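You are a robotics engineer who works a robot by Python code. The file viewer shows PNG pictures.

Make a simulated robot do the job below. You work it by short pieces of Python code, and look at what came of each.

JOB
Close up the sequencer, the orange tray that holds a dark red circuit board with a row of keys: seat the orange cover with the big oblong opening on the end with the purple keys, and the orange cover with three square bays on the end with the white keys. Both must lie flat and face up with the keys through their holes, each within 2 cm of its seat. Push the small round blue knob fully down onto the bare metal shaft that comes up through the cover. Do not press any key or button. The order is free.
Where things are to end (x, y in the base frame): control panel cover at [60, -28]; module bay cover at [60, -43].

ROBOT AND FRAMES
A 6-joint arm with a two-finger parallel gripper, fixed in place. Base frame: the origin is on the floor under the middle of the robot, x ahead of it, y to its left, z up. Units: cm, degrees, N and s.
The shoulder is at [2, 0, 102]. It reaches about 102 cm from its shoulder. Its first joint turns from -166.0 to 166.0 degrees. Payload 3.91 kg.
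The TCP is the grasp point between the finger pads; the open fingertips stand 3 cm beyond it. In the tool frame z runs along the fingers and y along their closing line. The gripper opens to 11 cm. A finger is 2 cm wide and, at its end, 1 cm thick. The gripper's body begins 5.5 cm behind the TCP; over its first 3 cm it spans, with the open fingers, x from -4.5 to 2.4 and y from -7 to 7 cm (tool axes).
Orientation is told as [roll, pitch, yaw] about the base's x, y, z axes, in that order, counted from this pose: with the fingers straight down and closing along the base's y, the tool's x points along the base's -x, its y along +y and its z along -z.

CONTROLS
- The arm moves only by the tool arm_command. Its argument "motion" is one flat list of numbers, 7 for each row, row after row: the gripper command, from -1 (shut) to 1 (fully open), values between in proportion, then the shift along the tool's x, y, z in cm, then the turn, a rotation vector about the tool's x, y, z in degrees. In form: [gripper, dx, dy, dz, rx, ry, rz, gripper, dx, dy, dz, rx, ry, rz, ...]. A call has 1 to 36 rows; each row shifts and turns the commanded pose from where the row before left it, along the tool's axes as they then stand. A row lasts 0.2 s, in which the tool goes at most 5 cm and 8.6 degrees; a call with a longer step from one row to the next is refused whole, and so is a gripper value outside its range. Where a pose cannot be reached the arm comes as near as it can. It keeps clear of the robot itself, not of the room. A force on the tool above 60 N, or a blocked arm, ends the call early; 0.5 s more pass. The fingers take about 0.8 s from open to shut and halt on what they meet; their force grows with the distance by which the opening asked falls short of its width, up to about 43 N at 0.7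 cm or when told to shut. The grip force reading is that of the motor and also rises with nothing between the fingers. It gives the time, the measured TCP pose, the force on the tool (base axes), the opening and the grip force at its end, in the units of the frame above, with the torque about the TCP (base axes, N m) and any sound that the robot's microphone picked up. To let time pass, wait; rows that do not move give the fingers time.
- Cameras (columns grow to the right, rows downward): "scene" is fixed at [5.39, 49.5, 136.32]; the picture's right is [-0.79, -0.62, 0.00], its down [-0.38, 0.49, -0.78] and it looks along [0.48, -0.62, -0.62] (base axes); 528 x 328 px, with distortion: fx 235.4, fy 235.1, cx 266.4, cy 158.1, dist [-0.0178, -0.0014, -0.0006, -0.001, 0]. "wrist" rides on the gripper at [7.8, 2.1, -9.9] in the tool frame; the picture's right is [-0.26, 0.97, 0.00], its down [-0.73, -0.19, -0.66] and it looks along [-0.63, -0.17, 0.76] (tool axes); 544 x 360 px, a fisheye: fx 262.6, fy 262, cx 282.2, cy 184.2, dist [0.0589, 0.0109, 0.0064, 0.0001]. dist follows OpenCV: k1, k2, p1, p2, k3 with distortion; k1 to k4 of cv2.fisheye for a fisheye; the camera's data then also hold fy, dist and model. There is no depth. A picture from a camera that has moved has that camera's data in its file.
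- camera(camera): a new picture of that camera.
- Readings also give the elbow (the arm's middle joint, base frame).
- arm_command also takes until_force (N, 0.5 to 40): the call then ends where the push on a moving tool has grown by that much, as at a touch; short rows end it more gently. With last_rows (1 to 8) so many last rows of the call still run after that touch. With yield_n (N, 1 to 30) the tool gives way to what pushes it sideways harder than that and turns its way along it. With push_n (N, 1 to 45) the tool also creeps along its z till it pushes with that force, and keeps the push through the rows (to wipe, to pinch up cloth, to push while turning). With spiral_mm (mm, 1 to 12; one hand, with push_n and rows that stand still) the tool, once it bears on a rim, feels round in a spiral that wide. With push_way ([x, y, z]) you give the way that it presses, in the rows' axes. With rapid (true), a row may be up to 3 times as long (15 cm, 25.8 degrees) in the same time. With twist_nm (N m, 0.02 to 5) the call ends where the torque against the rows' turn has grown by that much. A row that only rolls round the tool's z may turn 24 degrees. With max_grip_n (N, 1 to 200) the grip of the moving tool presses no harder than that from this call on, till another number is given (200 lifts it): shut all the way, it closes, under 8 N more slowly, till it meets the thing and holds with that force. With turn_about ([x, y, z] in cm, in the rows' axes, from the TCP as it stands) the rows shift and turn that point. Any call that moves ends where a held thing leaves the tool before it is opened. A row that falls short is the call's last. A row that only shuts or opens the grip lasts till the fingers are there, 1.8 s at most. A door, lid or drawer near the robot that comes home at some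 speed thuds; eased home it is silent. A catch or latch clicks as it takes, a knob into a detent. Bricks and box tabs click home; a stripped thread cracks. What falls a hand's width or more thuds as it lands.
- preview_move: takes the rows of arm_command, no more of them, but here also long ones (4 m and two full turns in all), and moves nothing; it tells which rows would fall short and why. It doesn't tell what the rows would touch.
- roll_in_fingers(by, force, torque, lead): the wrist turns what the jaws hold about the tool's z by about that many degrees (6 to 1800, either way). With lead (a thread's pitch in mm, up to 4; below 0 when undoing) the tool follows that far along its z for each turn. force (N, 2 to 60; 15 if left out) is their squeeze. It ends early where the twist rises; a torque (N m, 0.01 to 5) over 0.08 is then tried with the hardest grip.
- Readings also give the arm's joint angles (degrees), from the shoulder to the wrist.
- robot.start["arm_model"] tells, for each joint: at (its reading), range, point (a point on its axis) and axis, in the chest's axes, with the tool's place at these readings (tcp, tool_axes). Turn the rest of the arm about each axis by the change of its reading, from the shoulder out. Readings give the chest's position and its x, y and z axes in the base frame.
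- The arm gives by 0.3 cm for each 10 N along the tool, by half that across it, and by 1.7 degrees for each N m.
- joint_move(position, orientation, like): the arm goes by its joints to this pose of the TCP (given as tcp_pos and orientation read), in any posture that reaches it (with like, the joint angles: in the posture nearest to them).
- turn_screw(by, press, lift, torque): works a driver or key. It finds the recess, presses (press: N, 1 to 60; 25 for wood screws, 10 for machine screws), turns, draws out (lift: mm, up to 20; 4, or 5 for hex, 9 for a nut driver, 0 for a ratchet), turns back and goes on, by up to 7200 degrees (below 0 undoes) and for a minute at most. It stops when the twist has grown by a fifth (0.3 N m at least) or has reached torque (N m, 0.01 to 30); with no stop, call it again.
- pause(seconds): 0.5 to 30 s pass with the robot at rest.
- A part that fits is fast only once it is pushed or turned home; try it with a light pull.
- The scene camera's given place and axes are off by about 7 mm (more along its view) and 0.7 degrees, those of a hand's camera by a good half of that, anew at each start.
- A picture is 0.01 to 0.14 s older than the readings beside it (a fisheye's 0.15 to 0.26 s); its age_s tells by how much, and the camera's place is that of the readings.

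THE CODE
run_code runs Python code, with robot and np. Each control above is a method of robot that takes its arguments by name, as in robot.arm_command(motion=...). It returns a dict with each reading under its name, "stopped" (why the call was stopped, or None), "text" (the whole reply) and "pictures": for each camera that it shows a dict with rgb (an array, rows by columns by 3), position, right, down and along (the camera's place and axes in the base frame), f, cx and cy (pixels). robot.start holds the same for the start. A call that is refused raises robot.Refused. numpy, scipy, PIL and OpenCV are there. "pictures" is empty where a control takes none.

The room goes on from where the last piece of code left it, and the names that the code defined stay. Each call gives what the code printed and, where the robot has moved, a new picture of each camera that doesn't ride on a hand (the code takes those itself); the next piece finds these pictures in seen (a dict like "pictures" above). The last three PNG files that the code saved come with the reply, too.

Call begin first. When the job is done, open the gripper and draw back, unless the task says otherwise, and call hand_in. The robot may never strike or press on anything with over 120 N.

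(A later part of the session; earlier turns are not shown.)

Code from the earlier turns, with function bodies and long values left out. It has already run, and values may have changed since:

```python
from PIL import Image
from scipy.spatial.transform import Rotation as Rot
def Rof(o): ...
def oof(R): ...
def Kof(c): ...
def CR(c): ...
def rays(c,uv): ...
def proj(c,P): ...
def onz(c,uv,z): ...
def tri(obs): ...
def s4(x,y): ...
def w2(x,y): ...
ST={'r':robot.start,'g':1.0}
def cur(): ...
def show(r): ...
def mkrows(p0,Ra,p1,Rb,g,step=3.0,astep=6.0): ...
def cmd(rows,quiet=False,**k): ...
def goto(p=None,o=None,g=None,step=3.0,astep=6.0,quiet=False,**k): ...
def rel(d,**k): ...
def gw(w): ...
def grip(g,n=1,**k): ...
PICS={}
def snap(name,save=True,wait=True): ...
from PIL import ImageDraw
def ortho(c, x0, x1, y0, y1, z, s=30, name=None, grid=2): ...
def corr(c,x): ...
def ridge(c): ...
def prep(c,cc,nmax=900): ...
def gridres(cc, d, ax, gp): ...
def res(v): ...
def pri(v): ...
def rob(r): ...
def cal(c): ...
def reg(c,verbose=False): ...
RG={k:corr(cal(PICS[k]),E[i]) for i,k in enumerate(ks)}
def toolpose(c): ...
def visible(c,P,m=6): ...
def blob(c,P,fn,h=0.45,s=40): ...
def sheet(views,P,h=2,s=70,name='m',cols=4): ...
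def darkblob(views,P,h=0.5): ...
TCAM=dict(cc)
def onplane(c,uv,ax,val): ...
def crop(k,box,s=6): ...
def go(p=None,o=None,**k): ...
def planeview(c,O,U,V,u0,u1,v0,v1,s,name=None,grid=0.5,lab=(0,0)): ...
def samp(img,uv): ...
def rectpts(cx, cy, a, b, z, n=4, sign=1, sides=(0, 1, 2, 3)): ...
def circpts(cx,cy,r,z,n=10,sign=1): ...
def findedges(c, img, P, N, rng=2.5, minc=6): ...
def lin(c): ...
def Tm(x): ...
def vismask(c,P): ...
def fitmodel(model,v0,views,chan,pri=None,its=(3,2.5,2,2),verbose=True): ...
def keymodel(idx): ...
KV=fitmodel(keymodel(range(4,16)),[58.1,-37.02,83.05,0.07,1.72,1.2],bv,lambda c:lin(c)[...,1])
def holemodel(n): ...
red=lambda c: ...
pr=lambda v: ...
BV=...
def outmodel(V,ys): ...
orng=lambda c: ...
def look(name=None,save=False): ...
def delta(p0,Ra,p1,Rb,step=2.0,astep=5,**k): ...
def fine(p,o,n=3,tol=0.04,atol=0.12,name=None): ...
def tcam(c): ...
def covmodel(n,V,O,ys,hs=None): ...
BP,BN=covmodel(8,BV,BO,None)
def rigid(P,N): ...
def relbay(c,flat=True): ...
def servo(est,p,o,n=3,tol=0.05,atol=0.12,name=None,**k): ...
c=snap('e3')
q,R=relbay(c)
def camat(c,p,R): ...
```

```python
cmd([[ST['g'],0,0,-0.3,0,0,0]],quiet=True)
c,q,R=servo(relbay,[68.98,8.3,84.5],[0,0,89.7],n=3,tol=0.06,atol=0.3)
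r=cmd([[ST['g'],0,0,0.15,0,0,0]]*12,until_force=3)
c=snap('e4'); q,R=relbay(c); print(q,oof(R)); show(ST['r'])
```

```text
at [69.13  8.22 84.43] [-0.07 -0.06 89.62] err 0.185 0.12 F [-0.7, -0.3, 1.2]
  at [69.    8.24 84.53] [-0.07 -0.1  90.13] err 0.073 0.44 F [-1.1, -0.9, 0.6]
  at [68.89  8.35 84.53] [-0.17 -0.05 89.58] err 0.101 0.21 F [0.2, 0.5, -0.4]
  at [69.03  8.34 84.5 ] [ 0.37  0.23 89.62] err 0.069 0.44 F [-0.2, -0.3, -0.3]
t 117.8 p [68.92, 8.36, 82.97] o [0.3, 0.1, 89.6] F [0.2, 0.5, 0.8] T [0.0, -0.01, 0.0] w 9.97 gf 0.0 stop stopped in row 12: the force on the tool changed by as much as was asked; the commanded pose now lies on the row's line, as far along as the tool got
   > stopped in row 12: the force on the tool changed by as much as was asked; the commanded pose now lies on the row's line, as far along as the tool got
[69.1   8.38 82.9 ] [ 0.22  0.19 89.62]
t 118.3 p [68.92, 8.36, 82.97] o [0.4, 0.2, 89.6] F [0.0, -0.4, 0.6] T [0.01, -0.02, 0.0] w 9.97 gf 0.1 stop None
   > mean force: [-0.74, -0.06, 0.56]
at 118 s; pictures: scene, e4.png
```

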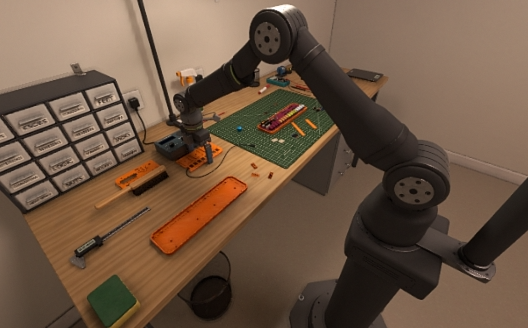

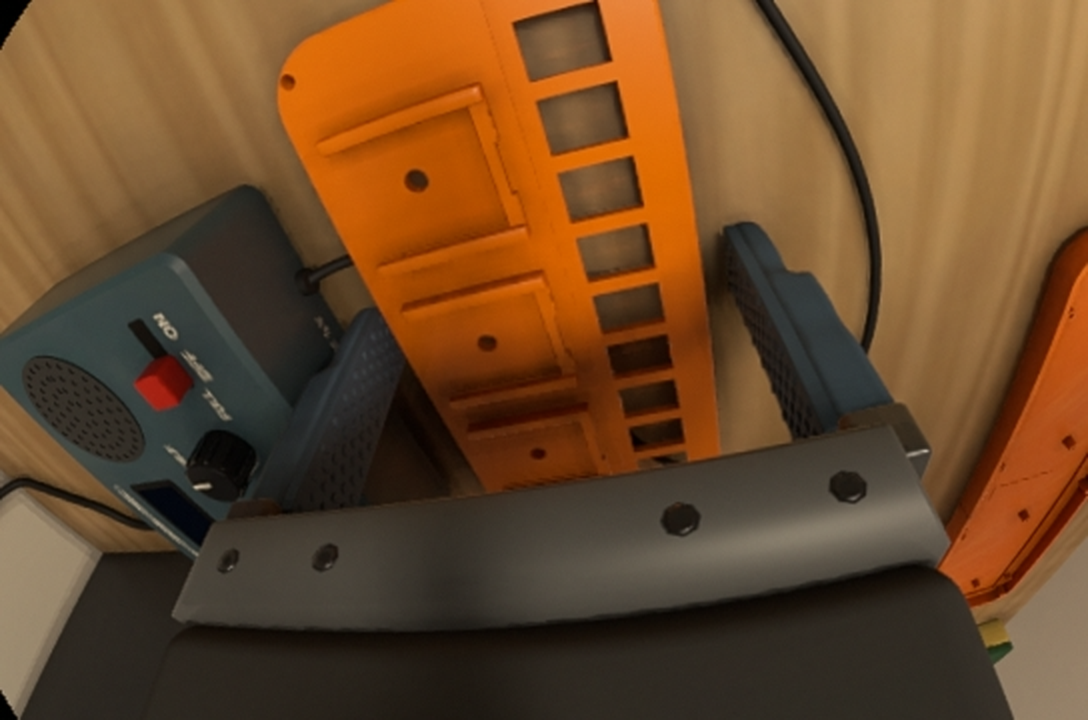

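```python
cmd([[ST['g'],0,0,-0.08,0,0,0]],quiet=True)
r=grip(gw(7.5),max_grip_n=20)
c=snap('e5',False); show(ST['r'])
def inhand(c,P,N,v0,verbose=True,pri=None):
    return fitmodel(rigid(P,N),v0,[tcam(c)],red,pri,verbose=verbose)
p,R=relbay(c); print(p,oof(R))
```

```text
t 119.9 p [69.08, 8.4, 83.15] o [0.4, 0.2, 89.6] F [0.8, 0.0, -0.4] T [-0.02, 0.01, 0.01] w 9.02 gf 16.6 stop None
   > mean force: [-0.21, -0.06, 0.0]
t 120.4 p [69.08, 8.4, 83.15] o [0.4, 0.2, 89.6] F [0.0, -0.6, -0.1] T [0.02, 0.01, 0.03] w 9.02 gf 17.2 stop None
   > mean force: [-0.21, -0.08, 0.18]
[69.36  8.56 83.02] [ 0.4   0.25 91.37]
at 120 s; pictures: scene
```

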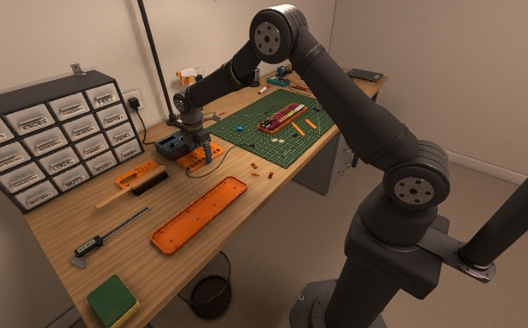

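```python
rel([-0.15,0,1.5],step=0.3)
c=snap('e6'); show(ST['r'])
```

```text
t 122.0 p [68.85, 8.29, 84.6] o [0.4, 0.2, 89.6] F [0.6, 0.8, -0.7] T [0.01, 0.0, 0.0] w 9.02 gf 17.1 stop None
t 122.5 p [68.87, 8.31, 84.6] o [0.4, 0.2, 89.6] F [1.0, 0.1, -0.7] T [0.02, 0.0, 0.0] w 9.02 gf 17.3 stop None
   > mean force: [0.28, 0.21, -0.36]
at 123 s; pictures: scene, e6.png
```

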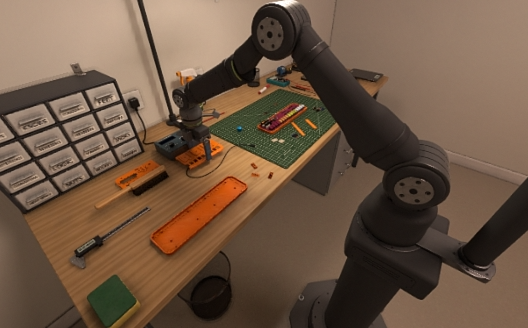

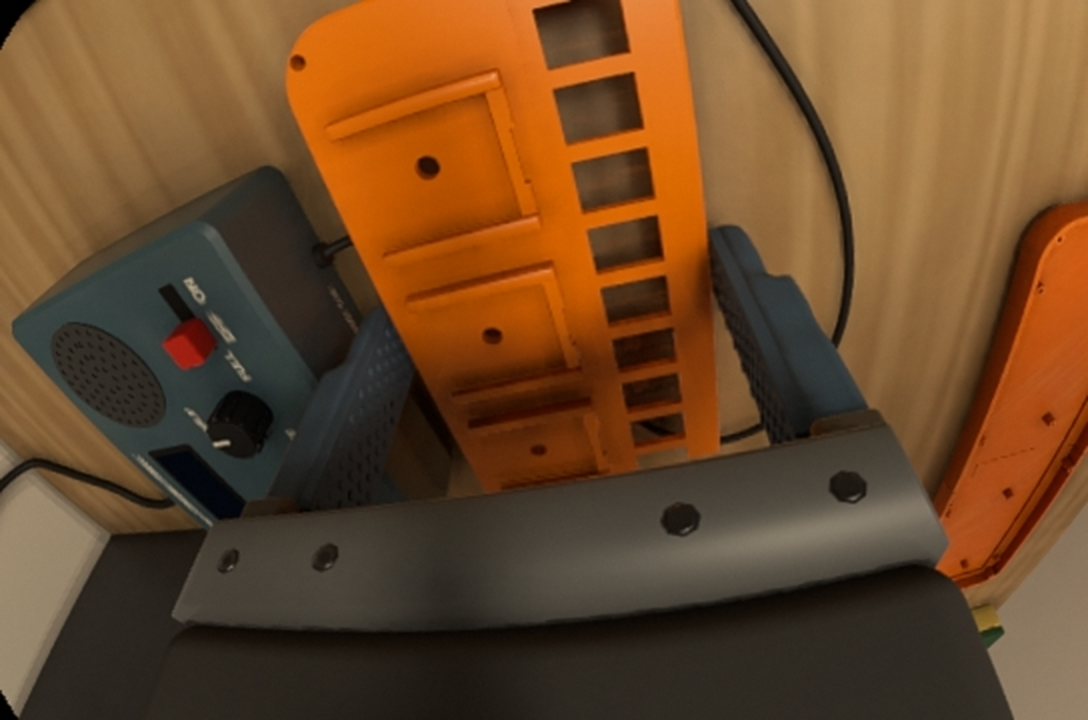

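```python
rel([-1.5,0,2],step=0.7,quiet=True); rel([-2,0,4],step=1.5,quiet=True)
c=snap('e7',False)
p,R=relbay(PICS['e5']); Rv=R.T@Tm(BV); v0=np.r_[R.T@(BV[:3]-p),Rot.from_matrix(Rv).as_euler('xyz',degrees=True)]
print(v0)
# findedges assumes a plane normal along +-z, which holds in the tool frame too
for k in ['e5','e6','e7']: HB=inhand(PICS[k],BP,BN,v0)
go([60.5,-43,91],[0,0,91.5],step=2.5)
c=snap('g1'); HB=inhand(c,BP,BN,HB); reg(c,True);
```

```text
[  -5.88    2.23    2.18 -179.77    0.4   -88.32]
n 123 med 0.1 [-5.884, 2.231, 2.171, -179.647, 3.345, -88.29]
n 118 med 0.103 [-5.881, 2.231, 2.167, -179.601, 3.46, -88.296]
n 112 med 0.095 [-5.865, 2.245, 2.159, -179.844, 3.135, -88.361]
n 121 med 0.099 [-5.911, 2.242, 2.191, -179.447, 2.925, -88.353]
reg 900 [-0.12  0.08  0.03 -0.02  0.09 -0.02]
at 130 s; pictures: scene, g1.png
```

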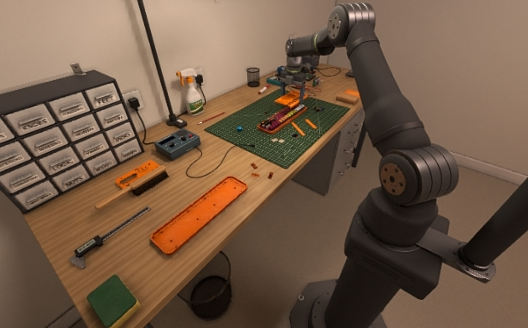

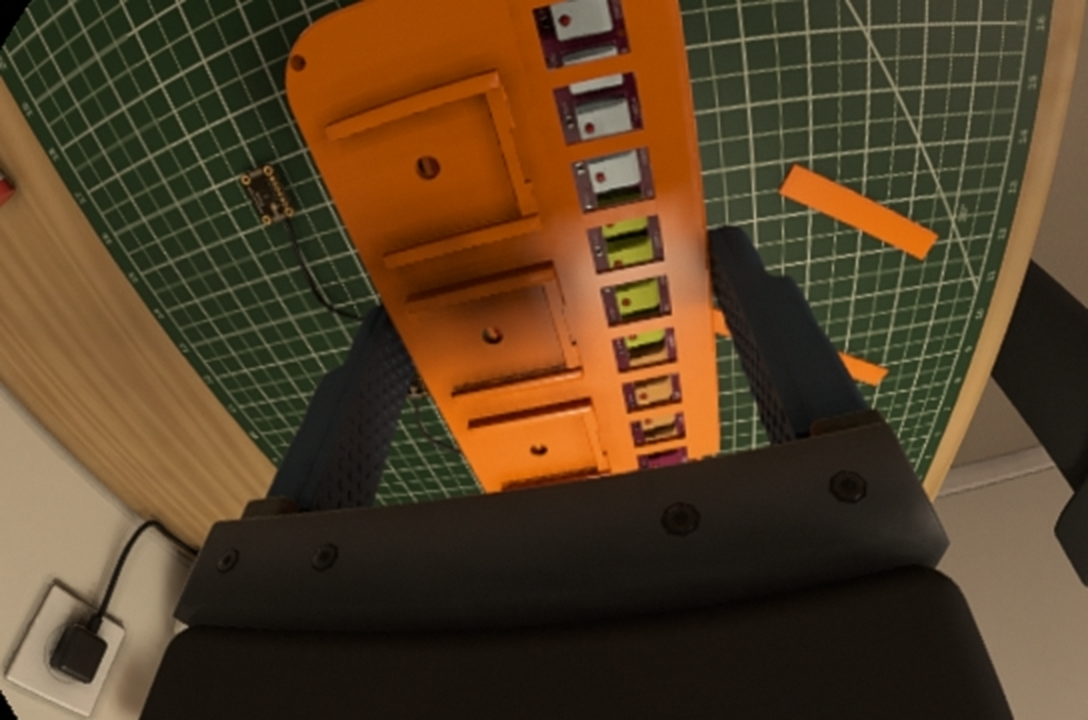

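```python
def linepts(p0,p1,n,N): return np.linspace(p0,p1,n),np.tile(np.array(N,float),(n,1))
def cat(L): return np.vstack([l[0] for l in L]),np.vstack([l[1] for l in L])
def tocov(V,P): return (np.array(P)-V[:3])@Tm(V)
RG['e4']=camat(PICS['e4'],*relbay(PICS['e4']))
hs=[tocov(BV,p) for p in ([71.19,14.1,81.0],[71.16,8.98,81.0],[71.13,3.82,81.0])]; print(hs)
sc=tocov(BV,onz(RG['e4'],w2(288,82),80.95)[0]); print(sc)
L=[(BP,BN)]+[circpts(h[0],h[1],0.29,0.16,12) for h in hs]+[circpts(sc[0],sc[1],0.17,0.12,8)]
L+=[linepts([-2.12,-12.5,-0.05],[-2.12,1,-0.05],24,[1,0,0]),linepts([6.88,-12.5,0.1],[6.88,1,0.1],24,[-1,0,0]),linepts([1,-14.45,0.1],[5,-14.45,0.1],8,[0,1,0])]
P,N=cat(L)
def selfcal(c,V,P,N,chan,rng=3):
    R=Tm(V); Pw=P@R.T+V[:3]; Nw=N@R.T
    uv,n,ok=findedges(c,chan(c),Pw,Nw,rng); ok&=vismask(c,Pw)
    d=rays(c,uv)@R; o=(c['position']-V[:3])@R
    Q=o+d*((P[:,2]-o[2])/d[:,2])[:,None]
    return Q[ok],N[ok]
orl=lambda c:lin(c)[...,0]-lin(c)[...,2]
BP2,BN2=selfcal(RG['e4'],BV,P,N,orl); print(len(P),len(BP2))
def inhand(c,P,N,v0,verbose=True,pri=None):
    return fitmodel(rigid(P,N),v0,[tcam(c)],orl,pri,verbose=verbose,its=(4,3,2,1.5))
for k in ['e5','e6','e7','g1']: HB=inhand(PICS[k],BP2,BN2,v0)
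def overlay(c,Ps,name,box=(130,0,400,260),s=4,cols=('cyan','lime','white')):
    I=Image.fromarray(c['rgb']).crop(box).resize(((box[2]-box[0])*s,(box[3]-box[1])*s),Image.LANCZOS); d=ImageDraw.Draw(I)
    for P,col in zip(Ps,cols):
        for u,v in (proj(c,P)-box[:2]+.5)*s: d.ellipse([u-1,v-1,u+1,v+1],fill=col)
    I.save(name+'.png')
overlay(tcam(PICS['g1']),[BP2@Tm(HB).T+HB[:3]],'m')
```

```text
[array([ 4.22, -0.26,  0.16]), array([ 4.22, -5.38,  0.16]), array([  4.21, -10.54,   0.16])]
[  6.19 -13.8    0.11]
228 210
n 198 med 0.101 [-5.874, 2.225, 2.17, -179.835, 2.572, -88.285]
n 197 med 0.104 [-5.87, 2.225, 2.168, -179.822, 2.605, -88.293]
n 189 med 0.104 [-5.865, 2.234, 2.157, -179.842, 2.488, -88.326]
n 194 med 0.103 [-5.87, 2.233, 2.165, -179.844, 2.448, -88.325]
at 130 s; pictures: m.png
```

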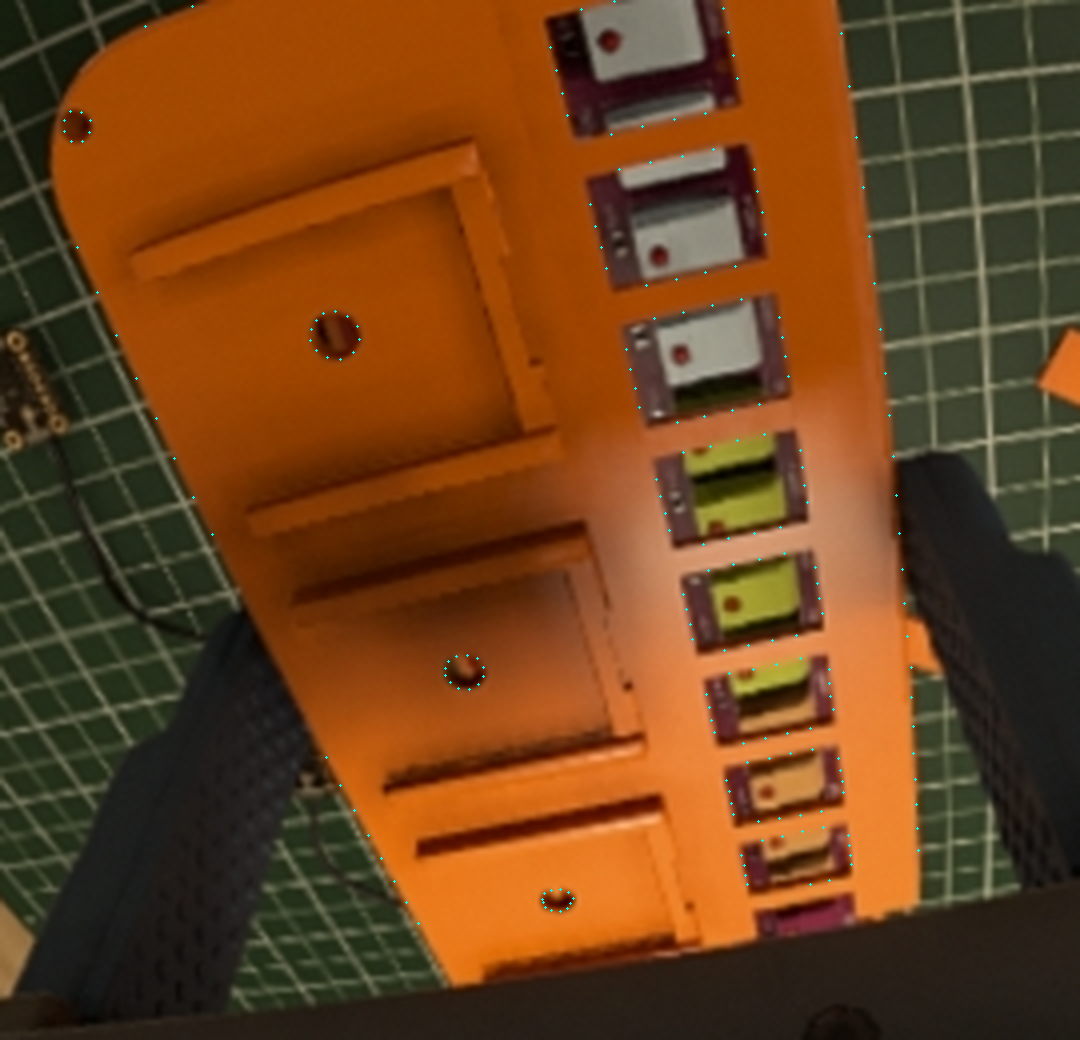

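```python
def covpose(c,P,N,H):
    H2=inhand(c,P,N,H,verbose=False); cr=reg(c)
    Rt=CR(cr)@np.linalg.inv(CR(TCAM)); Rt=Rot.from_matrix(Rt).as_matrix(); pt=cr['position']-Rt@TCAM['position']
    return dict(H=H2,cr=cr,pt=pt,Rt=Rt,pc=pt+Rt@H2[:3],Rc=Rt@Tm(H2))
def eul(R): return Rot.from_matrix(R).as_euler('xyz',degrees=True)
def report(s,tgt,mid):
    Rg=Tm([0,0,0,0,0,tgt[3]]); m=s['pc']+s['Rc']@mid; mg=np.array(tgt[:3])+Rg@mid
    print('  cover mid err',np.round(m-mg,3).tolist(),'z %.2f'%m[2],'ang err',eul(s['Rc']@Rg.T),'H',s['H'],'tcp',s['pt']); return mg-m
def correct(s,tgt,mid,rot=(1,1,1),**k):
    Rg=Tm([0,0,0,0,0,tgt[3]]); m=s['pc']+s['Rc']@mid; mg=np.array(tgt[:3])+Rg@mid
    dR=Rot.from_rotvec(Rot.from_matrix(Rg@s['Rc'].T).as_rotvec()*np.array(rot)).as_matrix()
    return delta(s['pt'],s['Rt'],mg+dR@(s['pt']-m),dR@s['Rt'],**k)
midB=np.array([0,-6.3,0]); 
def tB(z): return [KV[0],KV[1],z,KV[3]]
s=covpose(PICS['g1'],BP2,BN2,HB); report(s,tB(84.8),midB)
correct(s,tB(84.8),midB,step=1.0,quiet=True)
c=snap('g2'); s=covpose(c,BP2,BN2,HB); report(s,tB(84.8),midB);
```

```text
cover mid err [0.101, -0.083, 3.822] z 88.62 ang err [ 0.29 -2.43 -0.11] H [  -5.87    2.23    2.17 -179.84    2.45  -88.33] tcp [ 60.59 -42.9   90.8 ]
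  cover mid err [-0.037, 0.045, 0.08] z 84.88 ang err [ 0.03 -0.41 -0.14] H [  -5.87    2.23    2.15 -179.82    2.43  -88.33] tcp [ 60.53 -42.76  86.97]
at 132 s; pictures: scene, g2.png
```

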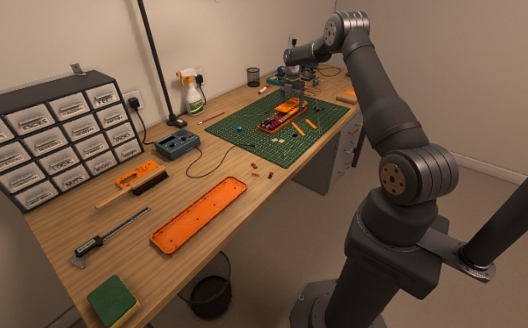

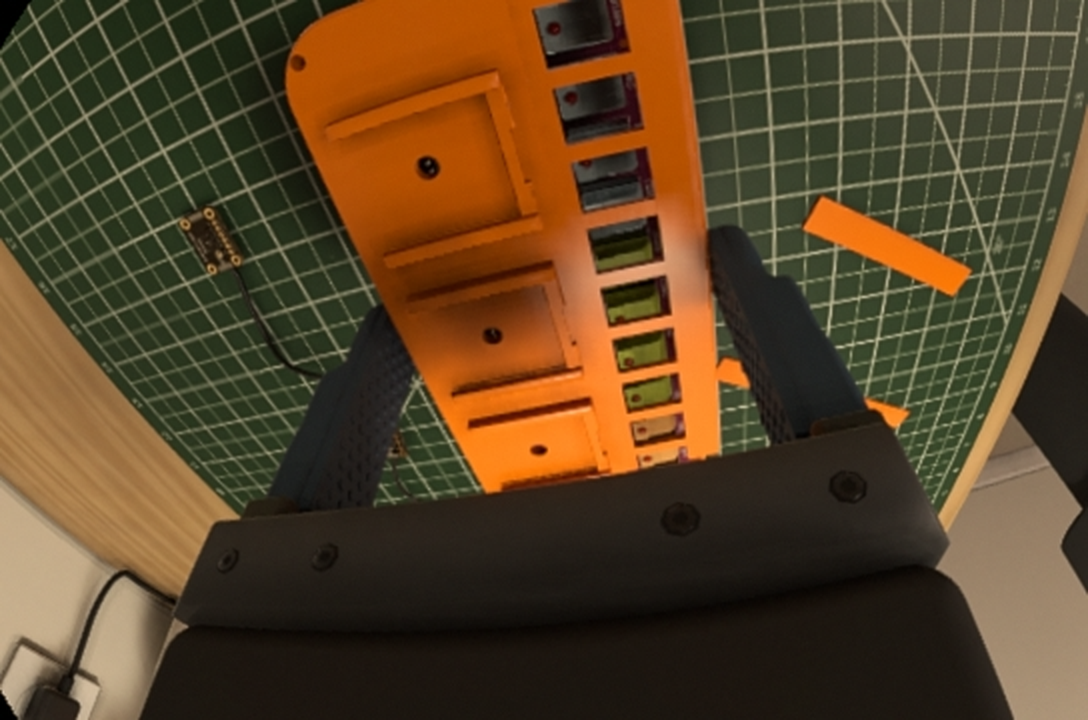

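```python
correct(s,tB(83.85),midB,step=0.25,quiet=True,until_force=2.5)
c=snap('g3',False); s=covpose(c,BP2,BN2,HB); report(s,tB(83.85),midB);
def keypts(idx):
    L=[rectpts(0,-1.8*(i-8),1.76,1.14,0,n=5) for i in idx]; P=np.vstack([l[0] for l in L]); P=np.vstack([P]+[[0.55,-1.8*(i-8),0.06] for i in idx])
    return P@Tm([0,0,0,0,0,KV[3]]).T+KV[:3]
def keyview(s,idx,name='m',gain=1.6,z=None):
    c=dict(s['cr']); c['rgb']=(255*(c['rgb']/255.)**(1/gain)).astype(np.uint8); sc=80
    y0=KV[1]-1.8*(max(idx)-8)-1.2;y1=KV[1]-1.8*(min(idx)-8)+1.2
    I=Image.fromarray(ortho(c,56.3,59.8,y0,y1,KV[2] if z is None else z,sc)); J=I.copy(); d=ImageDraw.Draw(I)
    for P in keypts(idx):
        u=(y1-P[1])*sc;v=(59.8-P[0])*sc; d.ellipse([u-1,v-1,u+1,v+1],fill='cyan')
    Image.fromarray(np.vstack([np.array(J),np.array(I)])).save(name+'.png')
keyview(s,range(8,16))
```

```text
cover mid err [-0.034, -0.095, -0.01] z 83.84 ang err [ 0.17  0.24 -0.14] H [  -5.87    2.23    2.16 -179.77    2.51  -88.34] tcp [ 60.55 -42.91  85.91]
at 134 s; pictures: scene, m.png
```

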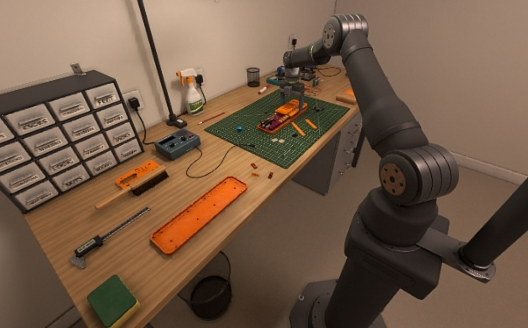

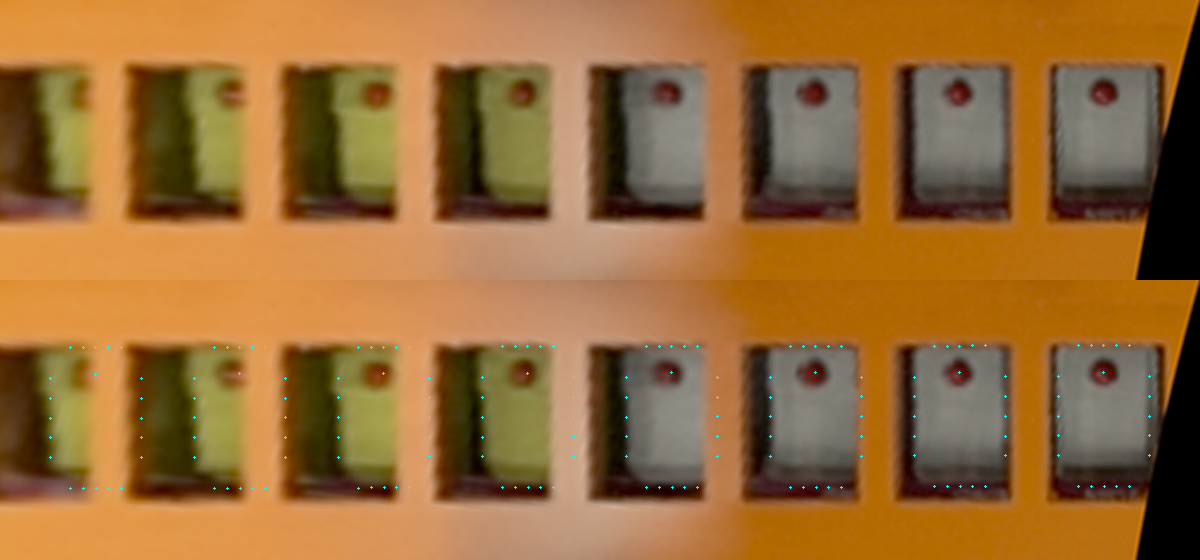

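```python
def trim(s,P,N,H,tgt,mid,n=8,tx=0.02,ty=0.035,gain=0.6):
    for i in range(n):
        e=report(s,tgt,mid)
        if abs(e[0])<tx and abs(e[1])<ty: break
        d=np.array([e[0]*gain if abs(e[0])>=tx else 0,e[1]*gain if abs(e[1])>=ty else 0,0])
        cmd([[ST['g'],*(s['Rt'].T@d),0,0,0]],quiet=True)
        c=snap('tmp',False); s=covpose(c,P,N,H)
    else: report(s,tgt,mid)
    return s
s=trim(s,BP2,BN2,HB,tB(83.85),midB)
keyview(s,range(8,16))
```

```text
cover mid err [-0.034, -0.095, -0.01] z 83.84 ang err [ 0.17  0.24 -0.14] H [  -5.87    2.23    2.16 -179.77    2.51  -88.34] tcp [ 60.55 -42.91  85.91]
  cover mid err [0.045, -0.033, -0.03] z 83.82 ang err [ 0.14  0.21 -0.16] H [  -5.87    2.23    2.16 -179.8     2.53  -88.33] tcp [ 60.63 -42.85  85.88]
  cover mid err [-0.015, 0.046, -0.038] z 83.81 ang err [ 0.14  0.25 -0.14] H [  -5.87    2.23    2.16 -179.79    2.48  -88.34] tcp [ 60.57 -42.77  85.87]
  cover mid err [-0.101, -0.02, -0.062] z 83.79 ang err [ 0.17  0.18 -0.14] H [  -5.87    2.24    2.16 -179.75    2.56  -88.35] tcp [ 60.49 -42.83  85.86]
  cover mid err [0.042, -0.034, 0.015] z 83.87 ang err [ 0.15  0.23 -0.15] H [  -5.87    2.23    2.16 -179.8     2.5   -88.33] tcp [ 60.63 -42.85  85.93]
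  cover mid err [0.039, -0.028, -0.003] z 83.85 ang err [ 0.16  0.2  -0.15] H [  -5.87    2.23    2.16 -179.78    2.53  -88.33] tcp [ 60.63 -42.84  85.91]
  cover mid err [-0.035, -0.096, -0.016] z 83.83 ang err [ 0.17  0.28 -0.13] H [  -5.87    2.23    2.16 -179.76    2.47  -88.35] tcp [ 60.55 -42.91  85.9 ]
  cover mid err [-0.037, -0.094, -0.021] z 83.83 ang err [ 0.18  0.24 -0.12] H [  -5.87    2.23    2.16 -179.76    2.5   -88.36] tcp [ 60.55 -42.91  85.89]
  cover mid err [0.04, -0.031, -0.036] z 83.81 ang err [ 0.16  0.25 -0.15] H [  -5.87    2.23    2.16 -179.79    2.49  -88.34] tcp [ 60.63 -42.85  85.88]
at 141 s; pictures: scene, m.png
```

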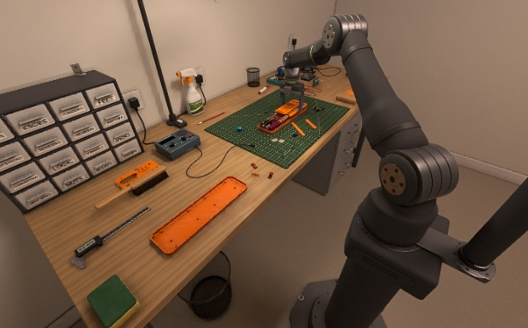

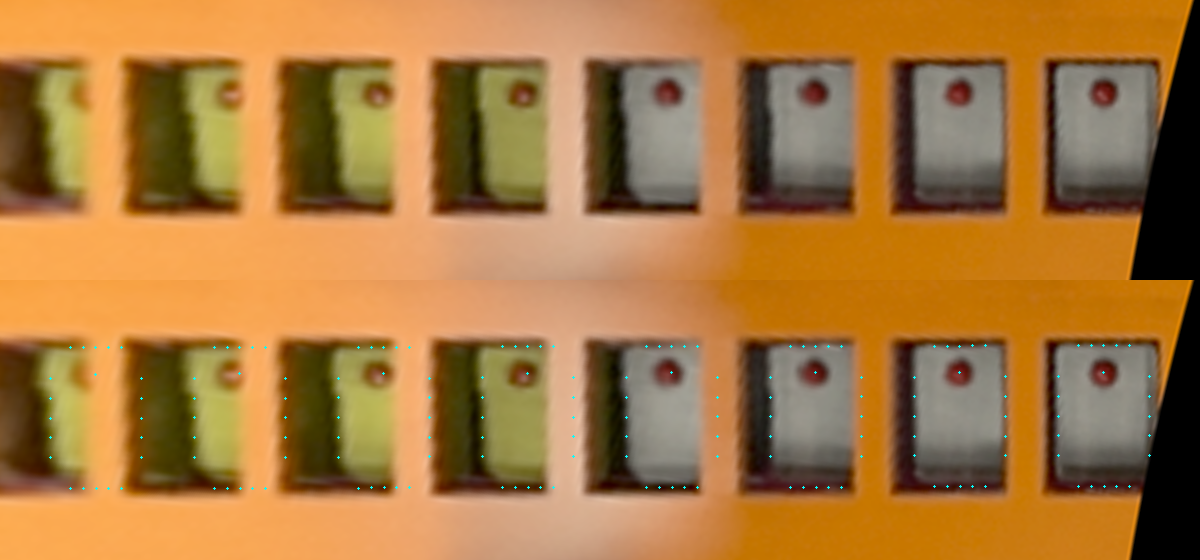

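```python
def stepdown(s,P,N,H,tgt,mid,dz,gain=1.0,n=1,**k):
    e=report(s,tgt,mid); d=np.array([e[0]*gain,e[1]*gain,-dz])
    r=cmd([[ST['g'],*(s['Rt'].T@d/n),0,0,0]]*n,quiet=True,**k)
    c=snap('tmp',False); s=covpose(c,P,N,H); print('->',end=''); report(s,tgt,mid); print('    ',[l for l in ST['r']['text'].split('\n') if 'mean' in l],ST['r']['joint angles'])
    return s
s=stepdown(s,BP2,BN2,HB,tB(83.85),midB,0.25)
keyview(s,range(8,16))
```

```text
cover mid err [0.04, -0.031, -0.036] z 83.81 ang err [ 0.16  0.25 -0.15] H [  -5.87    2.23    2.16 -179.79    2.49  -88.34] tcp [ 60.63 -42.85  85.88]
->  cover mid err [-0.017, 0.046, -0.253] z 83.60 ang err [ 0.18  0.31 -0.11] H [  -5.86    2.23    2.15 -179.77    2.41  -88.36] tcp [ 60.57 -42.77  85.65]
     ['mean force: [0.35, -0.44, -0.42]'] [35.8, 64.7, 0.0, 45.4, -1.7, 72.1, -126.8]
at 142 s; pictures: scene, m.png
```

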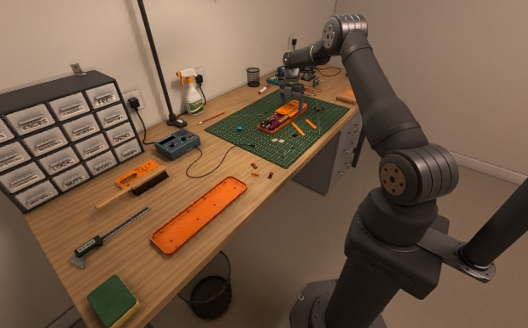

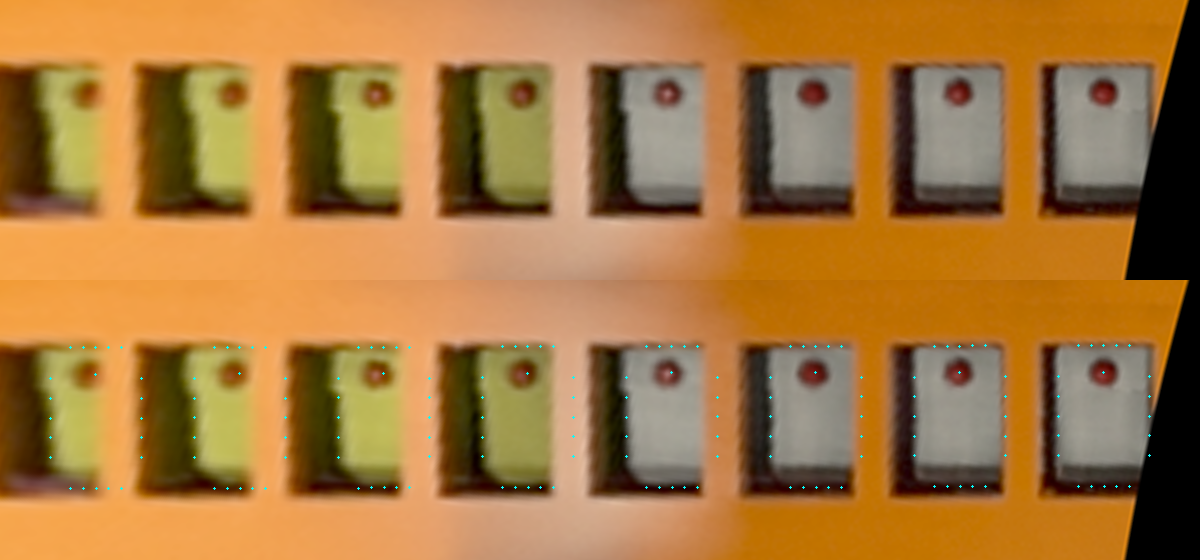

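```python
for i in range(2):
    s=stepdown(s,BP2,BN2,HB,tB(83.85),midB,0.18,gain=0,n=2,until_force=1.5)
keyview(s,range(8,16))
```

```text
cover mid err [-0.017, 0.046, -0.253] z 83.60 ang err [ 0.18  0.31 -0.11] H [  -5.86    2.23    2.15 -179.77    2.41  -88.36] tcp [ 60.57 -42.77  85.65]
->  cover mid err [-0.008, 0.035, -0.444] z 83.41 ang err [ 0.2   0.42 -0.11] H [  -5.86    2.23    2.14 -179.76    2.31  -88.38] tcp [ 60.58 -42.77  85.46]
     ['mean force: [0.14, 0.02, -0.7]'] [35.8, 64.8, 0.0, 45.4, -1.7, 71.9, -126.8]
  cover mid err [-0.008, 0.035, -0.444] z 83.41 ang err [ 0.2   0.42 -0.11] H [  -5.86    2.23    2.14 -179.76    2.31  -88.38] tcp [ 60.58 -42.77  85.46]
->  cover mid err [-0.014, 0.04, -0.567] z 83.28 ang err [ 0.21  0.33 -0.11] H [  -5.86    2.23    2.14 -179.72    2.39  -88.37] tcp [ 60.57 -42.77  85.34]
     ['mean force: [-0.27, -0.16, -0.24]'] [35.8, 64.9, 0.0, 45.4, -1.7, 71.8, -126.8]
at 145 s; pictures: scene, m.png
```

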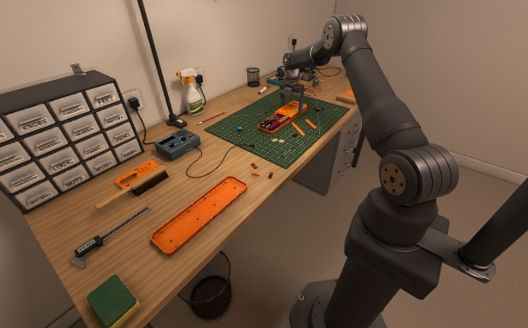

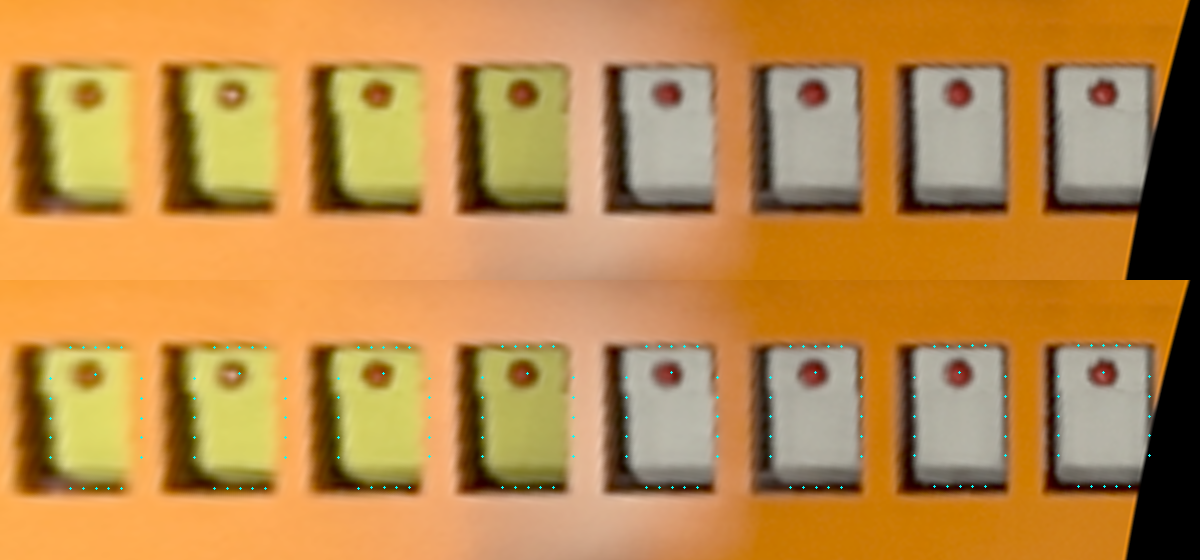

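```python
for i in range(2):
    s=stepdown(s,BP2,BN2,HB,tB(83.85),midB,0.16,gain=0,n=2,until_force=1.5)
    if abs(s['H'][2]-2.15)>0.06: break
keyview(s,range(8,16))
```

```text
cover mid err [-0.014, 0.04, -0.567] z 83.28 ang err [ 0.21  0.33 -0.11] H [  -5.86    2.23    2.14 -179.72    2.39  -88.37] tcp [ 60.57 -42.77  85.34]
->  cover mid err [-0.056, 0.067, -0.736] z 83.11 ang err [ 0.13  0.32 -0.09] H [  -5.86    2.23    2.16 -179.8     2.4   -88.39] tcp [ 60.53 -42.74  85.18]
     ['mean force: [0.12, 0.04, -0.29]'] [35.8, 65.0, 0.0, 45.6, -1.7, 71.6, -126.8]
  cover mid err [-0.056, 0.067, -0.736] z 83.11 ang err [ 0.13  0.32 -0.09] H [  -5.86    2.23    2.16 -179.8     2.4   -88.39] tcp [ 60.53 -42.74  85.18]
->  cover mid err [-0.053, 0.068, -0.848] z 83.00 ang err [ 0.16  0.43 -0.09] H [  -5.86    2.23    2.15 -179.79    2.3   -88.4 ] tcp [ 60.53 -42.74  85.06]
     ['mean force: [-0.05, 0.2, -0.51]'] [35.8, 65.0, 0.0, 45.6, -1.7, 71.5, -126.8]
at 147 s; pictures: scene, m.png
```

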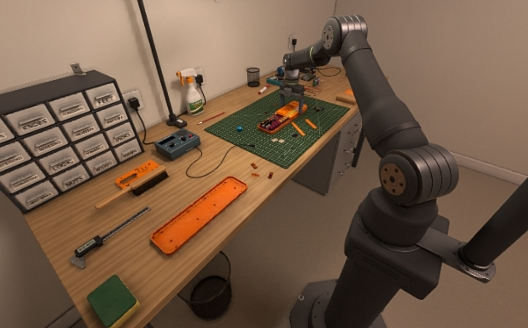

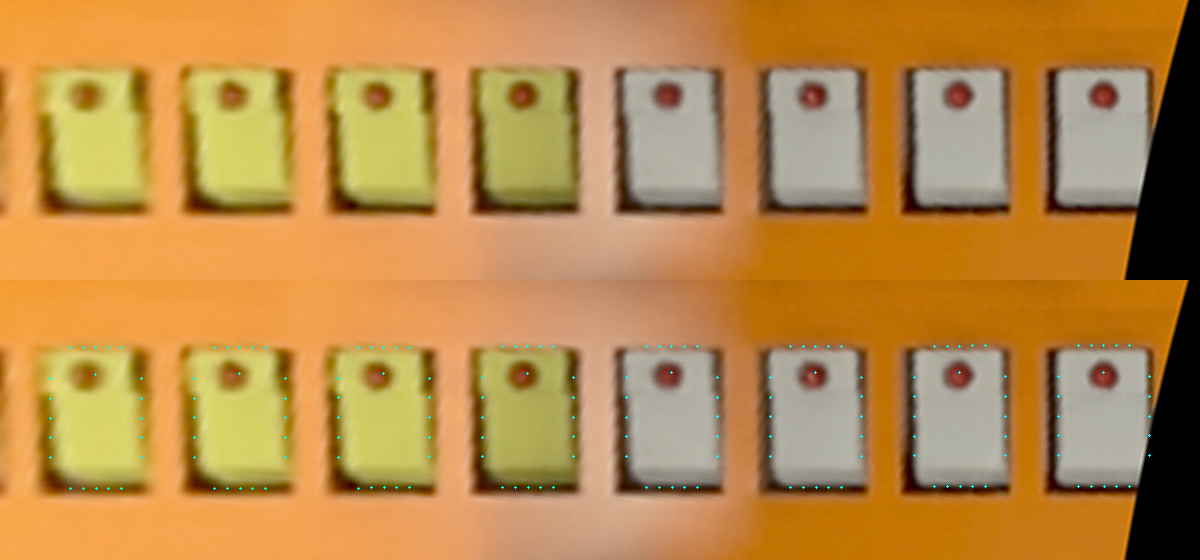

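```python
cmd([[ST['g'],*(s['Rt'].T@np.array([0.025,-0.015,-0.12])),0,0,0]],quiet=True,until_force=1.5)
c=snap('tmp',False); s=covpose(c,BP2,BN2,HB)
for i in range(3):
    s=stepdown(s,BP2,BN2,HB,tB(83.85),midB,0.14,gain=0,n=2,until_force=2)
    if abs(s['H'][2]-2.15)>0.06 or abs(s['H'][4]-2.4)>0.5: break
keyview(s,range(8,16)); snap('g4');
```

```text
t 148.4 p [60.42, -42.75, 84.89] o [2.7, 0.0, 91.6] F [-0.7, 0.0, 0.1] T [0.02, 0.03, 0.05] w 9.02 gf 16.7 stop stopped in row 1: the force on the tool changed by as much as was asked; the commanded pose now lies on the row's line, as far along as the tool got
   > stopped in row 1: the force on the tool changed by as much as was asked; the commanded pose now lies on the row's line, as far along as the tool got
  cover mid err [-0.045, 0.066, -0.988] z 82.86 ang err [ 0.22  0.52 -0.09] H [  -5.86    2.24    2.13 -179.73    2.19  -88.4 ] tcp [ 60.54 -42.74  84.9 ]
t 150.0 p [60.42, -42.76, 84.89] o [2.7, 0.0, 91.6] F [-0.2, -0.5, -0.1] T [0.03, -0.07, 0.05] w 9.02 gf 16.3 stop stopped in row 2: the force on the tool changed by as much as was asked; the commanded pose now lies on the row's line, as far along as the tool got
   > stopped in row 2: the force on the tool changed by as much as was asked; the commanded pose now lies on the row's line, as far along as the tool got
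->  cover mid err [-0.047, 0.062, -0.988] z 82.86 ang err [ 0.21  0.5  -0.1 ] H [  -5.86    2.24    2.13 -179.72    2.21  -88.4 ] tcp [ 60.54 -42.74  84.91]
     ['mean force: [-0.23, 0.09, -0.13]'] [35.8, 65.1, 0.0, 45.6, -1.7, 71.3, -126.8]
  cover mid err [-0.047, 0.062, -0.988] z 82.86 ang err [ 0.21  0.5  -0.1 ] H [  -5.86    2.24    2.13 -179.72    2.21  -88.4 ] tcp [ 60.54 -42.74  84.91]
t 151.7 p [60.41, -42.76, 84.89] o [2.7, 0.0, 91.6] F [-0.1, -0.4, 0.4] T [0.01, -0.01, -0.02] w 9.02 gf 17.0 stop stopped in row 2: the force on the tool changed by as much as was asked; the commanded pose now lies on the row's line, as far along as the tool got
   > stopped in row 2: the force on the tool changed by as much as was asked; the commanded pose now lies on the row's line, as far along as the tool got
->  cover mid err [-0.053, 0.059, -0.995] z 82.86 ang err [ 0.22  0.48 -0.09] H [  -5.86    2.24    2.13 -179.73    2.22  -88.4 ] tcp [ 60.53 -42.75  84.9 ]
     ['mean force: [-0.75, -0.28, 0.2]'] [35.8, 65.1, 0.0, 45.6, -1.7, 71.3, -126.8]
  cover mid err [-0.053, 0.059, -0.995] z 82.86 ang err [ 0.22  0.48 -0.09] H [  -5.86    2.24    2.13 -179.73    2.22  -88.4 ] tcp [ 60.53 -42.75  84.9 ]
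t 153.4 p [60.41, -42.76, 84.89] o [2.7, 0.0, 91.6] F [-0.7, 0.9, 1.9] T [0.03, 0.01, 0.02] w 9.02 gf 16.9 stop stopped in row 2: the force on the tool changed by as much as was asked; the commanded pose now lies on the row's line, as far along as the tool got
   > stopped in row 2: the force on the tool changed by as much as was asked; the commanded pose now lies on the row's line, as far along as the tool got
->  cover mid err [-0.054, 0.058, -0.997] z 82.85 ang err [ 0.24  0.4  -0.09] H [  -5.86    2.24    2.13 -179.72    2.29  -88.39] tcp [ 60.53 -42.75  84.9 ]
     ['mean force: [-0.57, -0.32, 0.04]'] [35.8, 65.1, 0.0, 45.7, -1.7, 71.3, -126.8]
at 154 s; pictures: scene, m.png, g4.png
```

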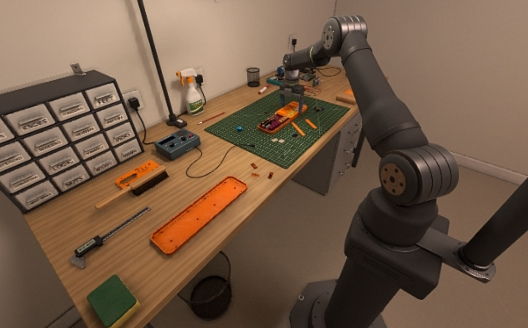

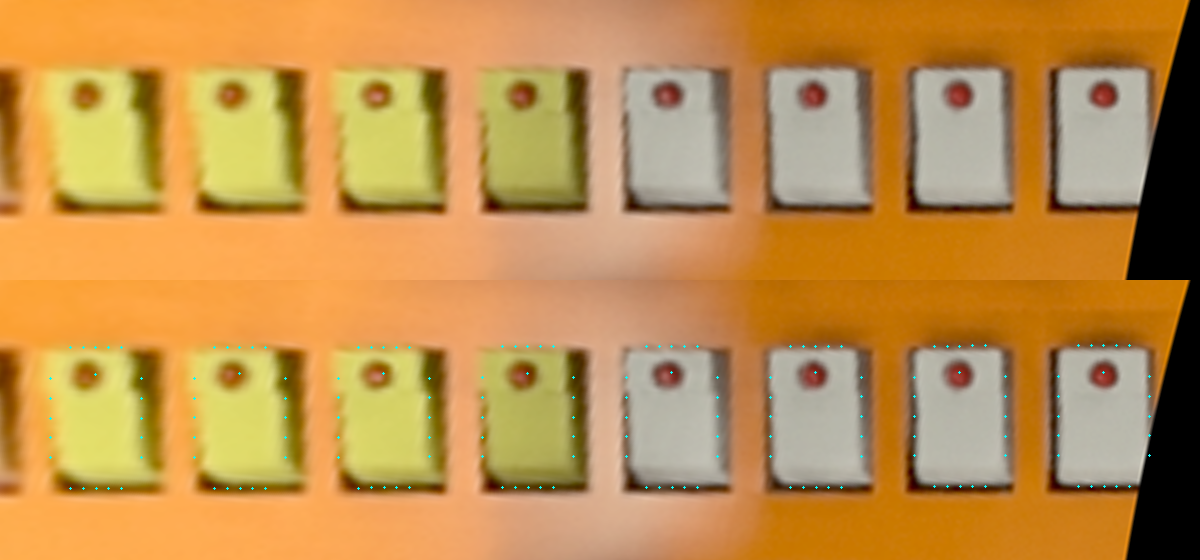

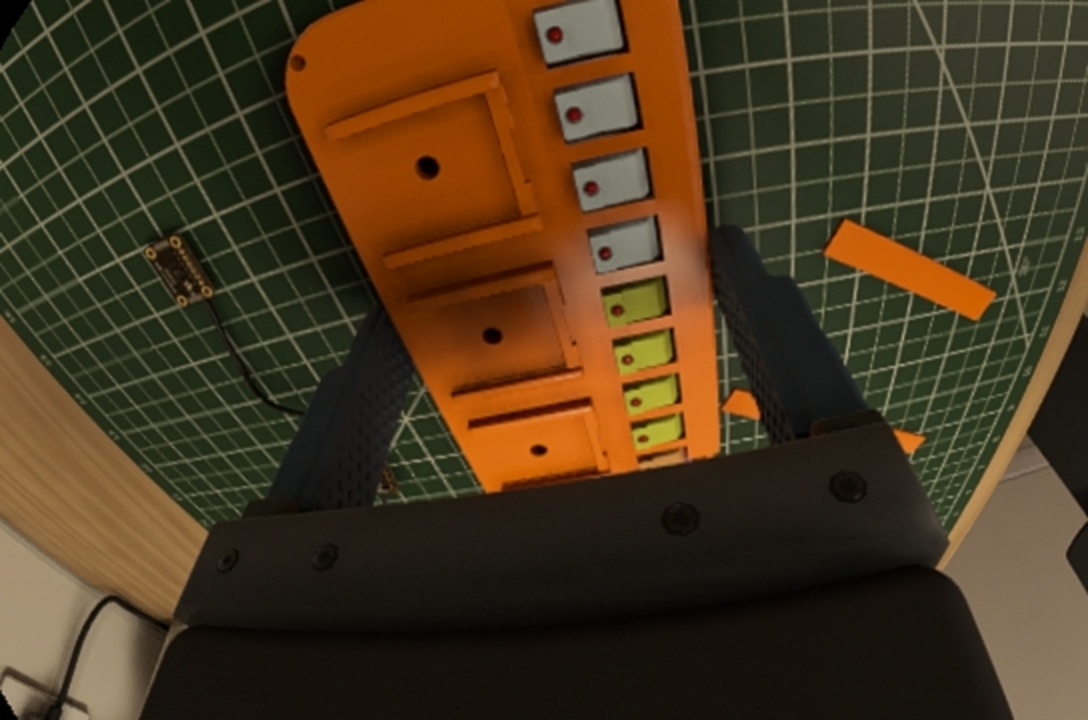

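```python
grip(gw(10.2),quiet=True)
c=snap('g5'); s=covpose(c,BP2,BN2,HB+np.array([0,0,0.25,0,0,0])); report(s,tB(82.55),midB)
keyview(s,range(8,16))
```

```text
cover mid err [-0.013, 0.06, 0.061] z 82.61 ang err [-0.03  0.76 -0.08] H [  -5.86    2.18    2.4  -179.97    1.93  -88.41] tcp [ 60.53 -42.75  84.9 ]
at 156 s; pictures: scene, g5.png, m.png
```

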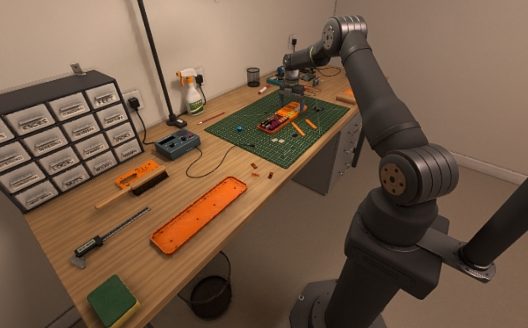

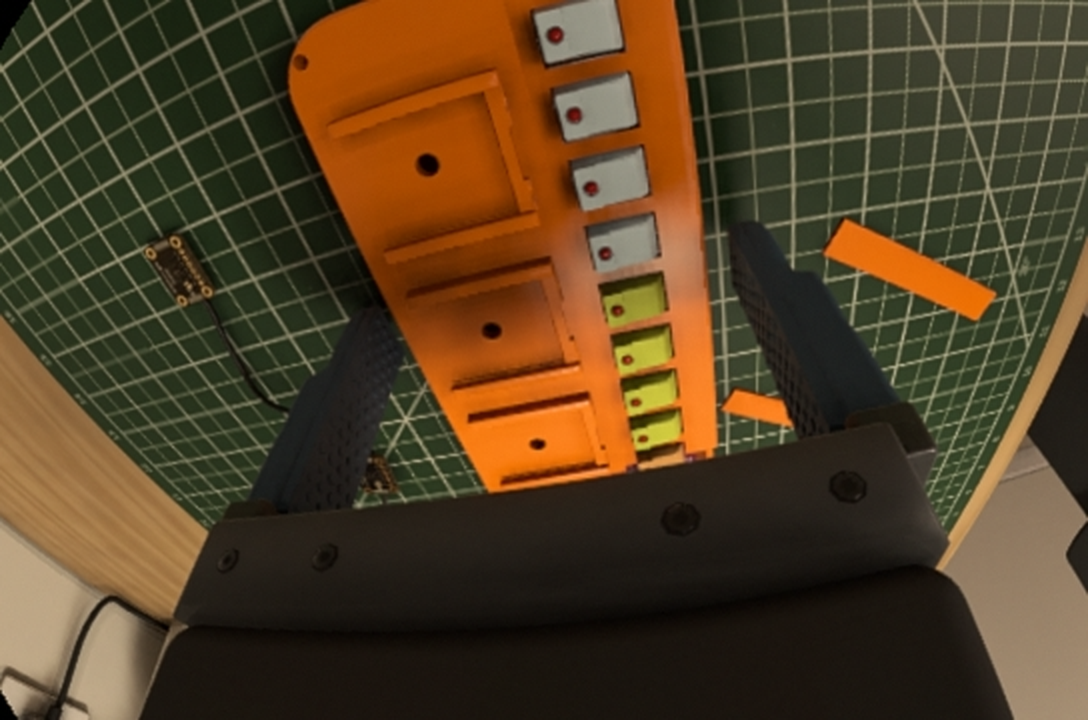

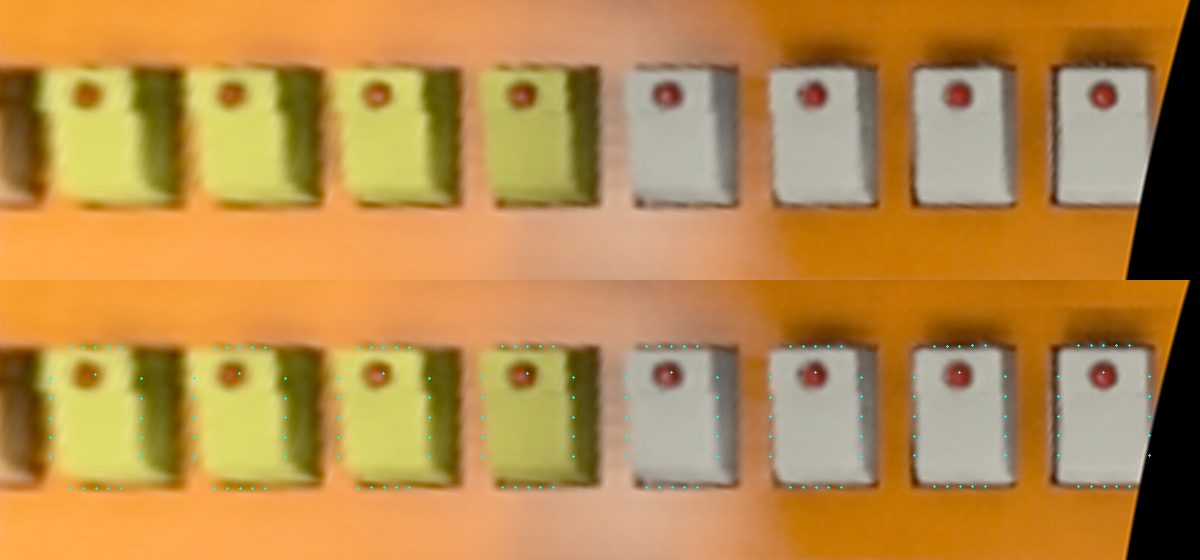

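```python
rel([0,0,7],step=1.5,quiet=True)
go([55,-42,93],[0,-10,0],g=1)
go([53.5,-42,86.8],[0,-32,0]); c=snap('g6'); RG['g6']=reg(c,True)
planeview(RG['g6'],[55.95,0,0],[0,-1,0],[0,0,1],28,53,79.5,85,50,'m');
```

```text
reg 900 [ 0.05  0.08 -0.02 -0.13  0.06  0.04]
at 162 s; pictures: scene, g6.png, m.png
```

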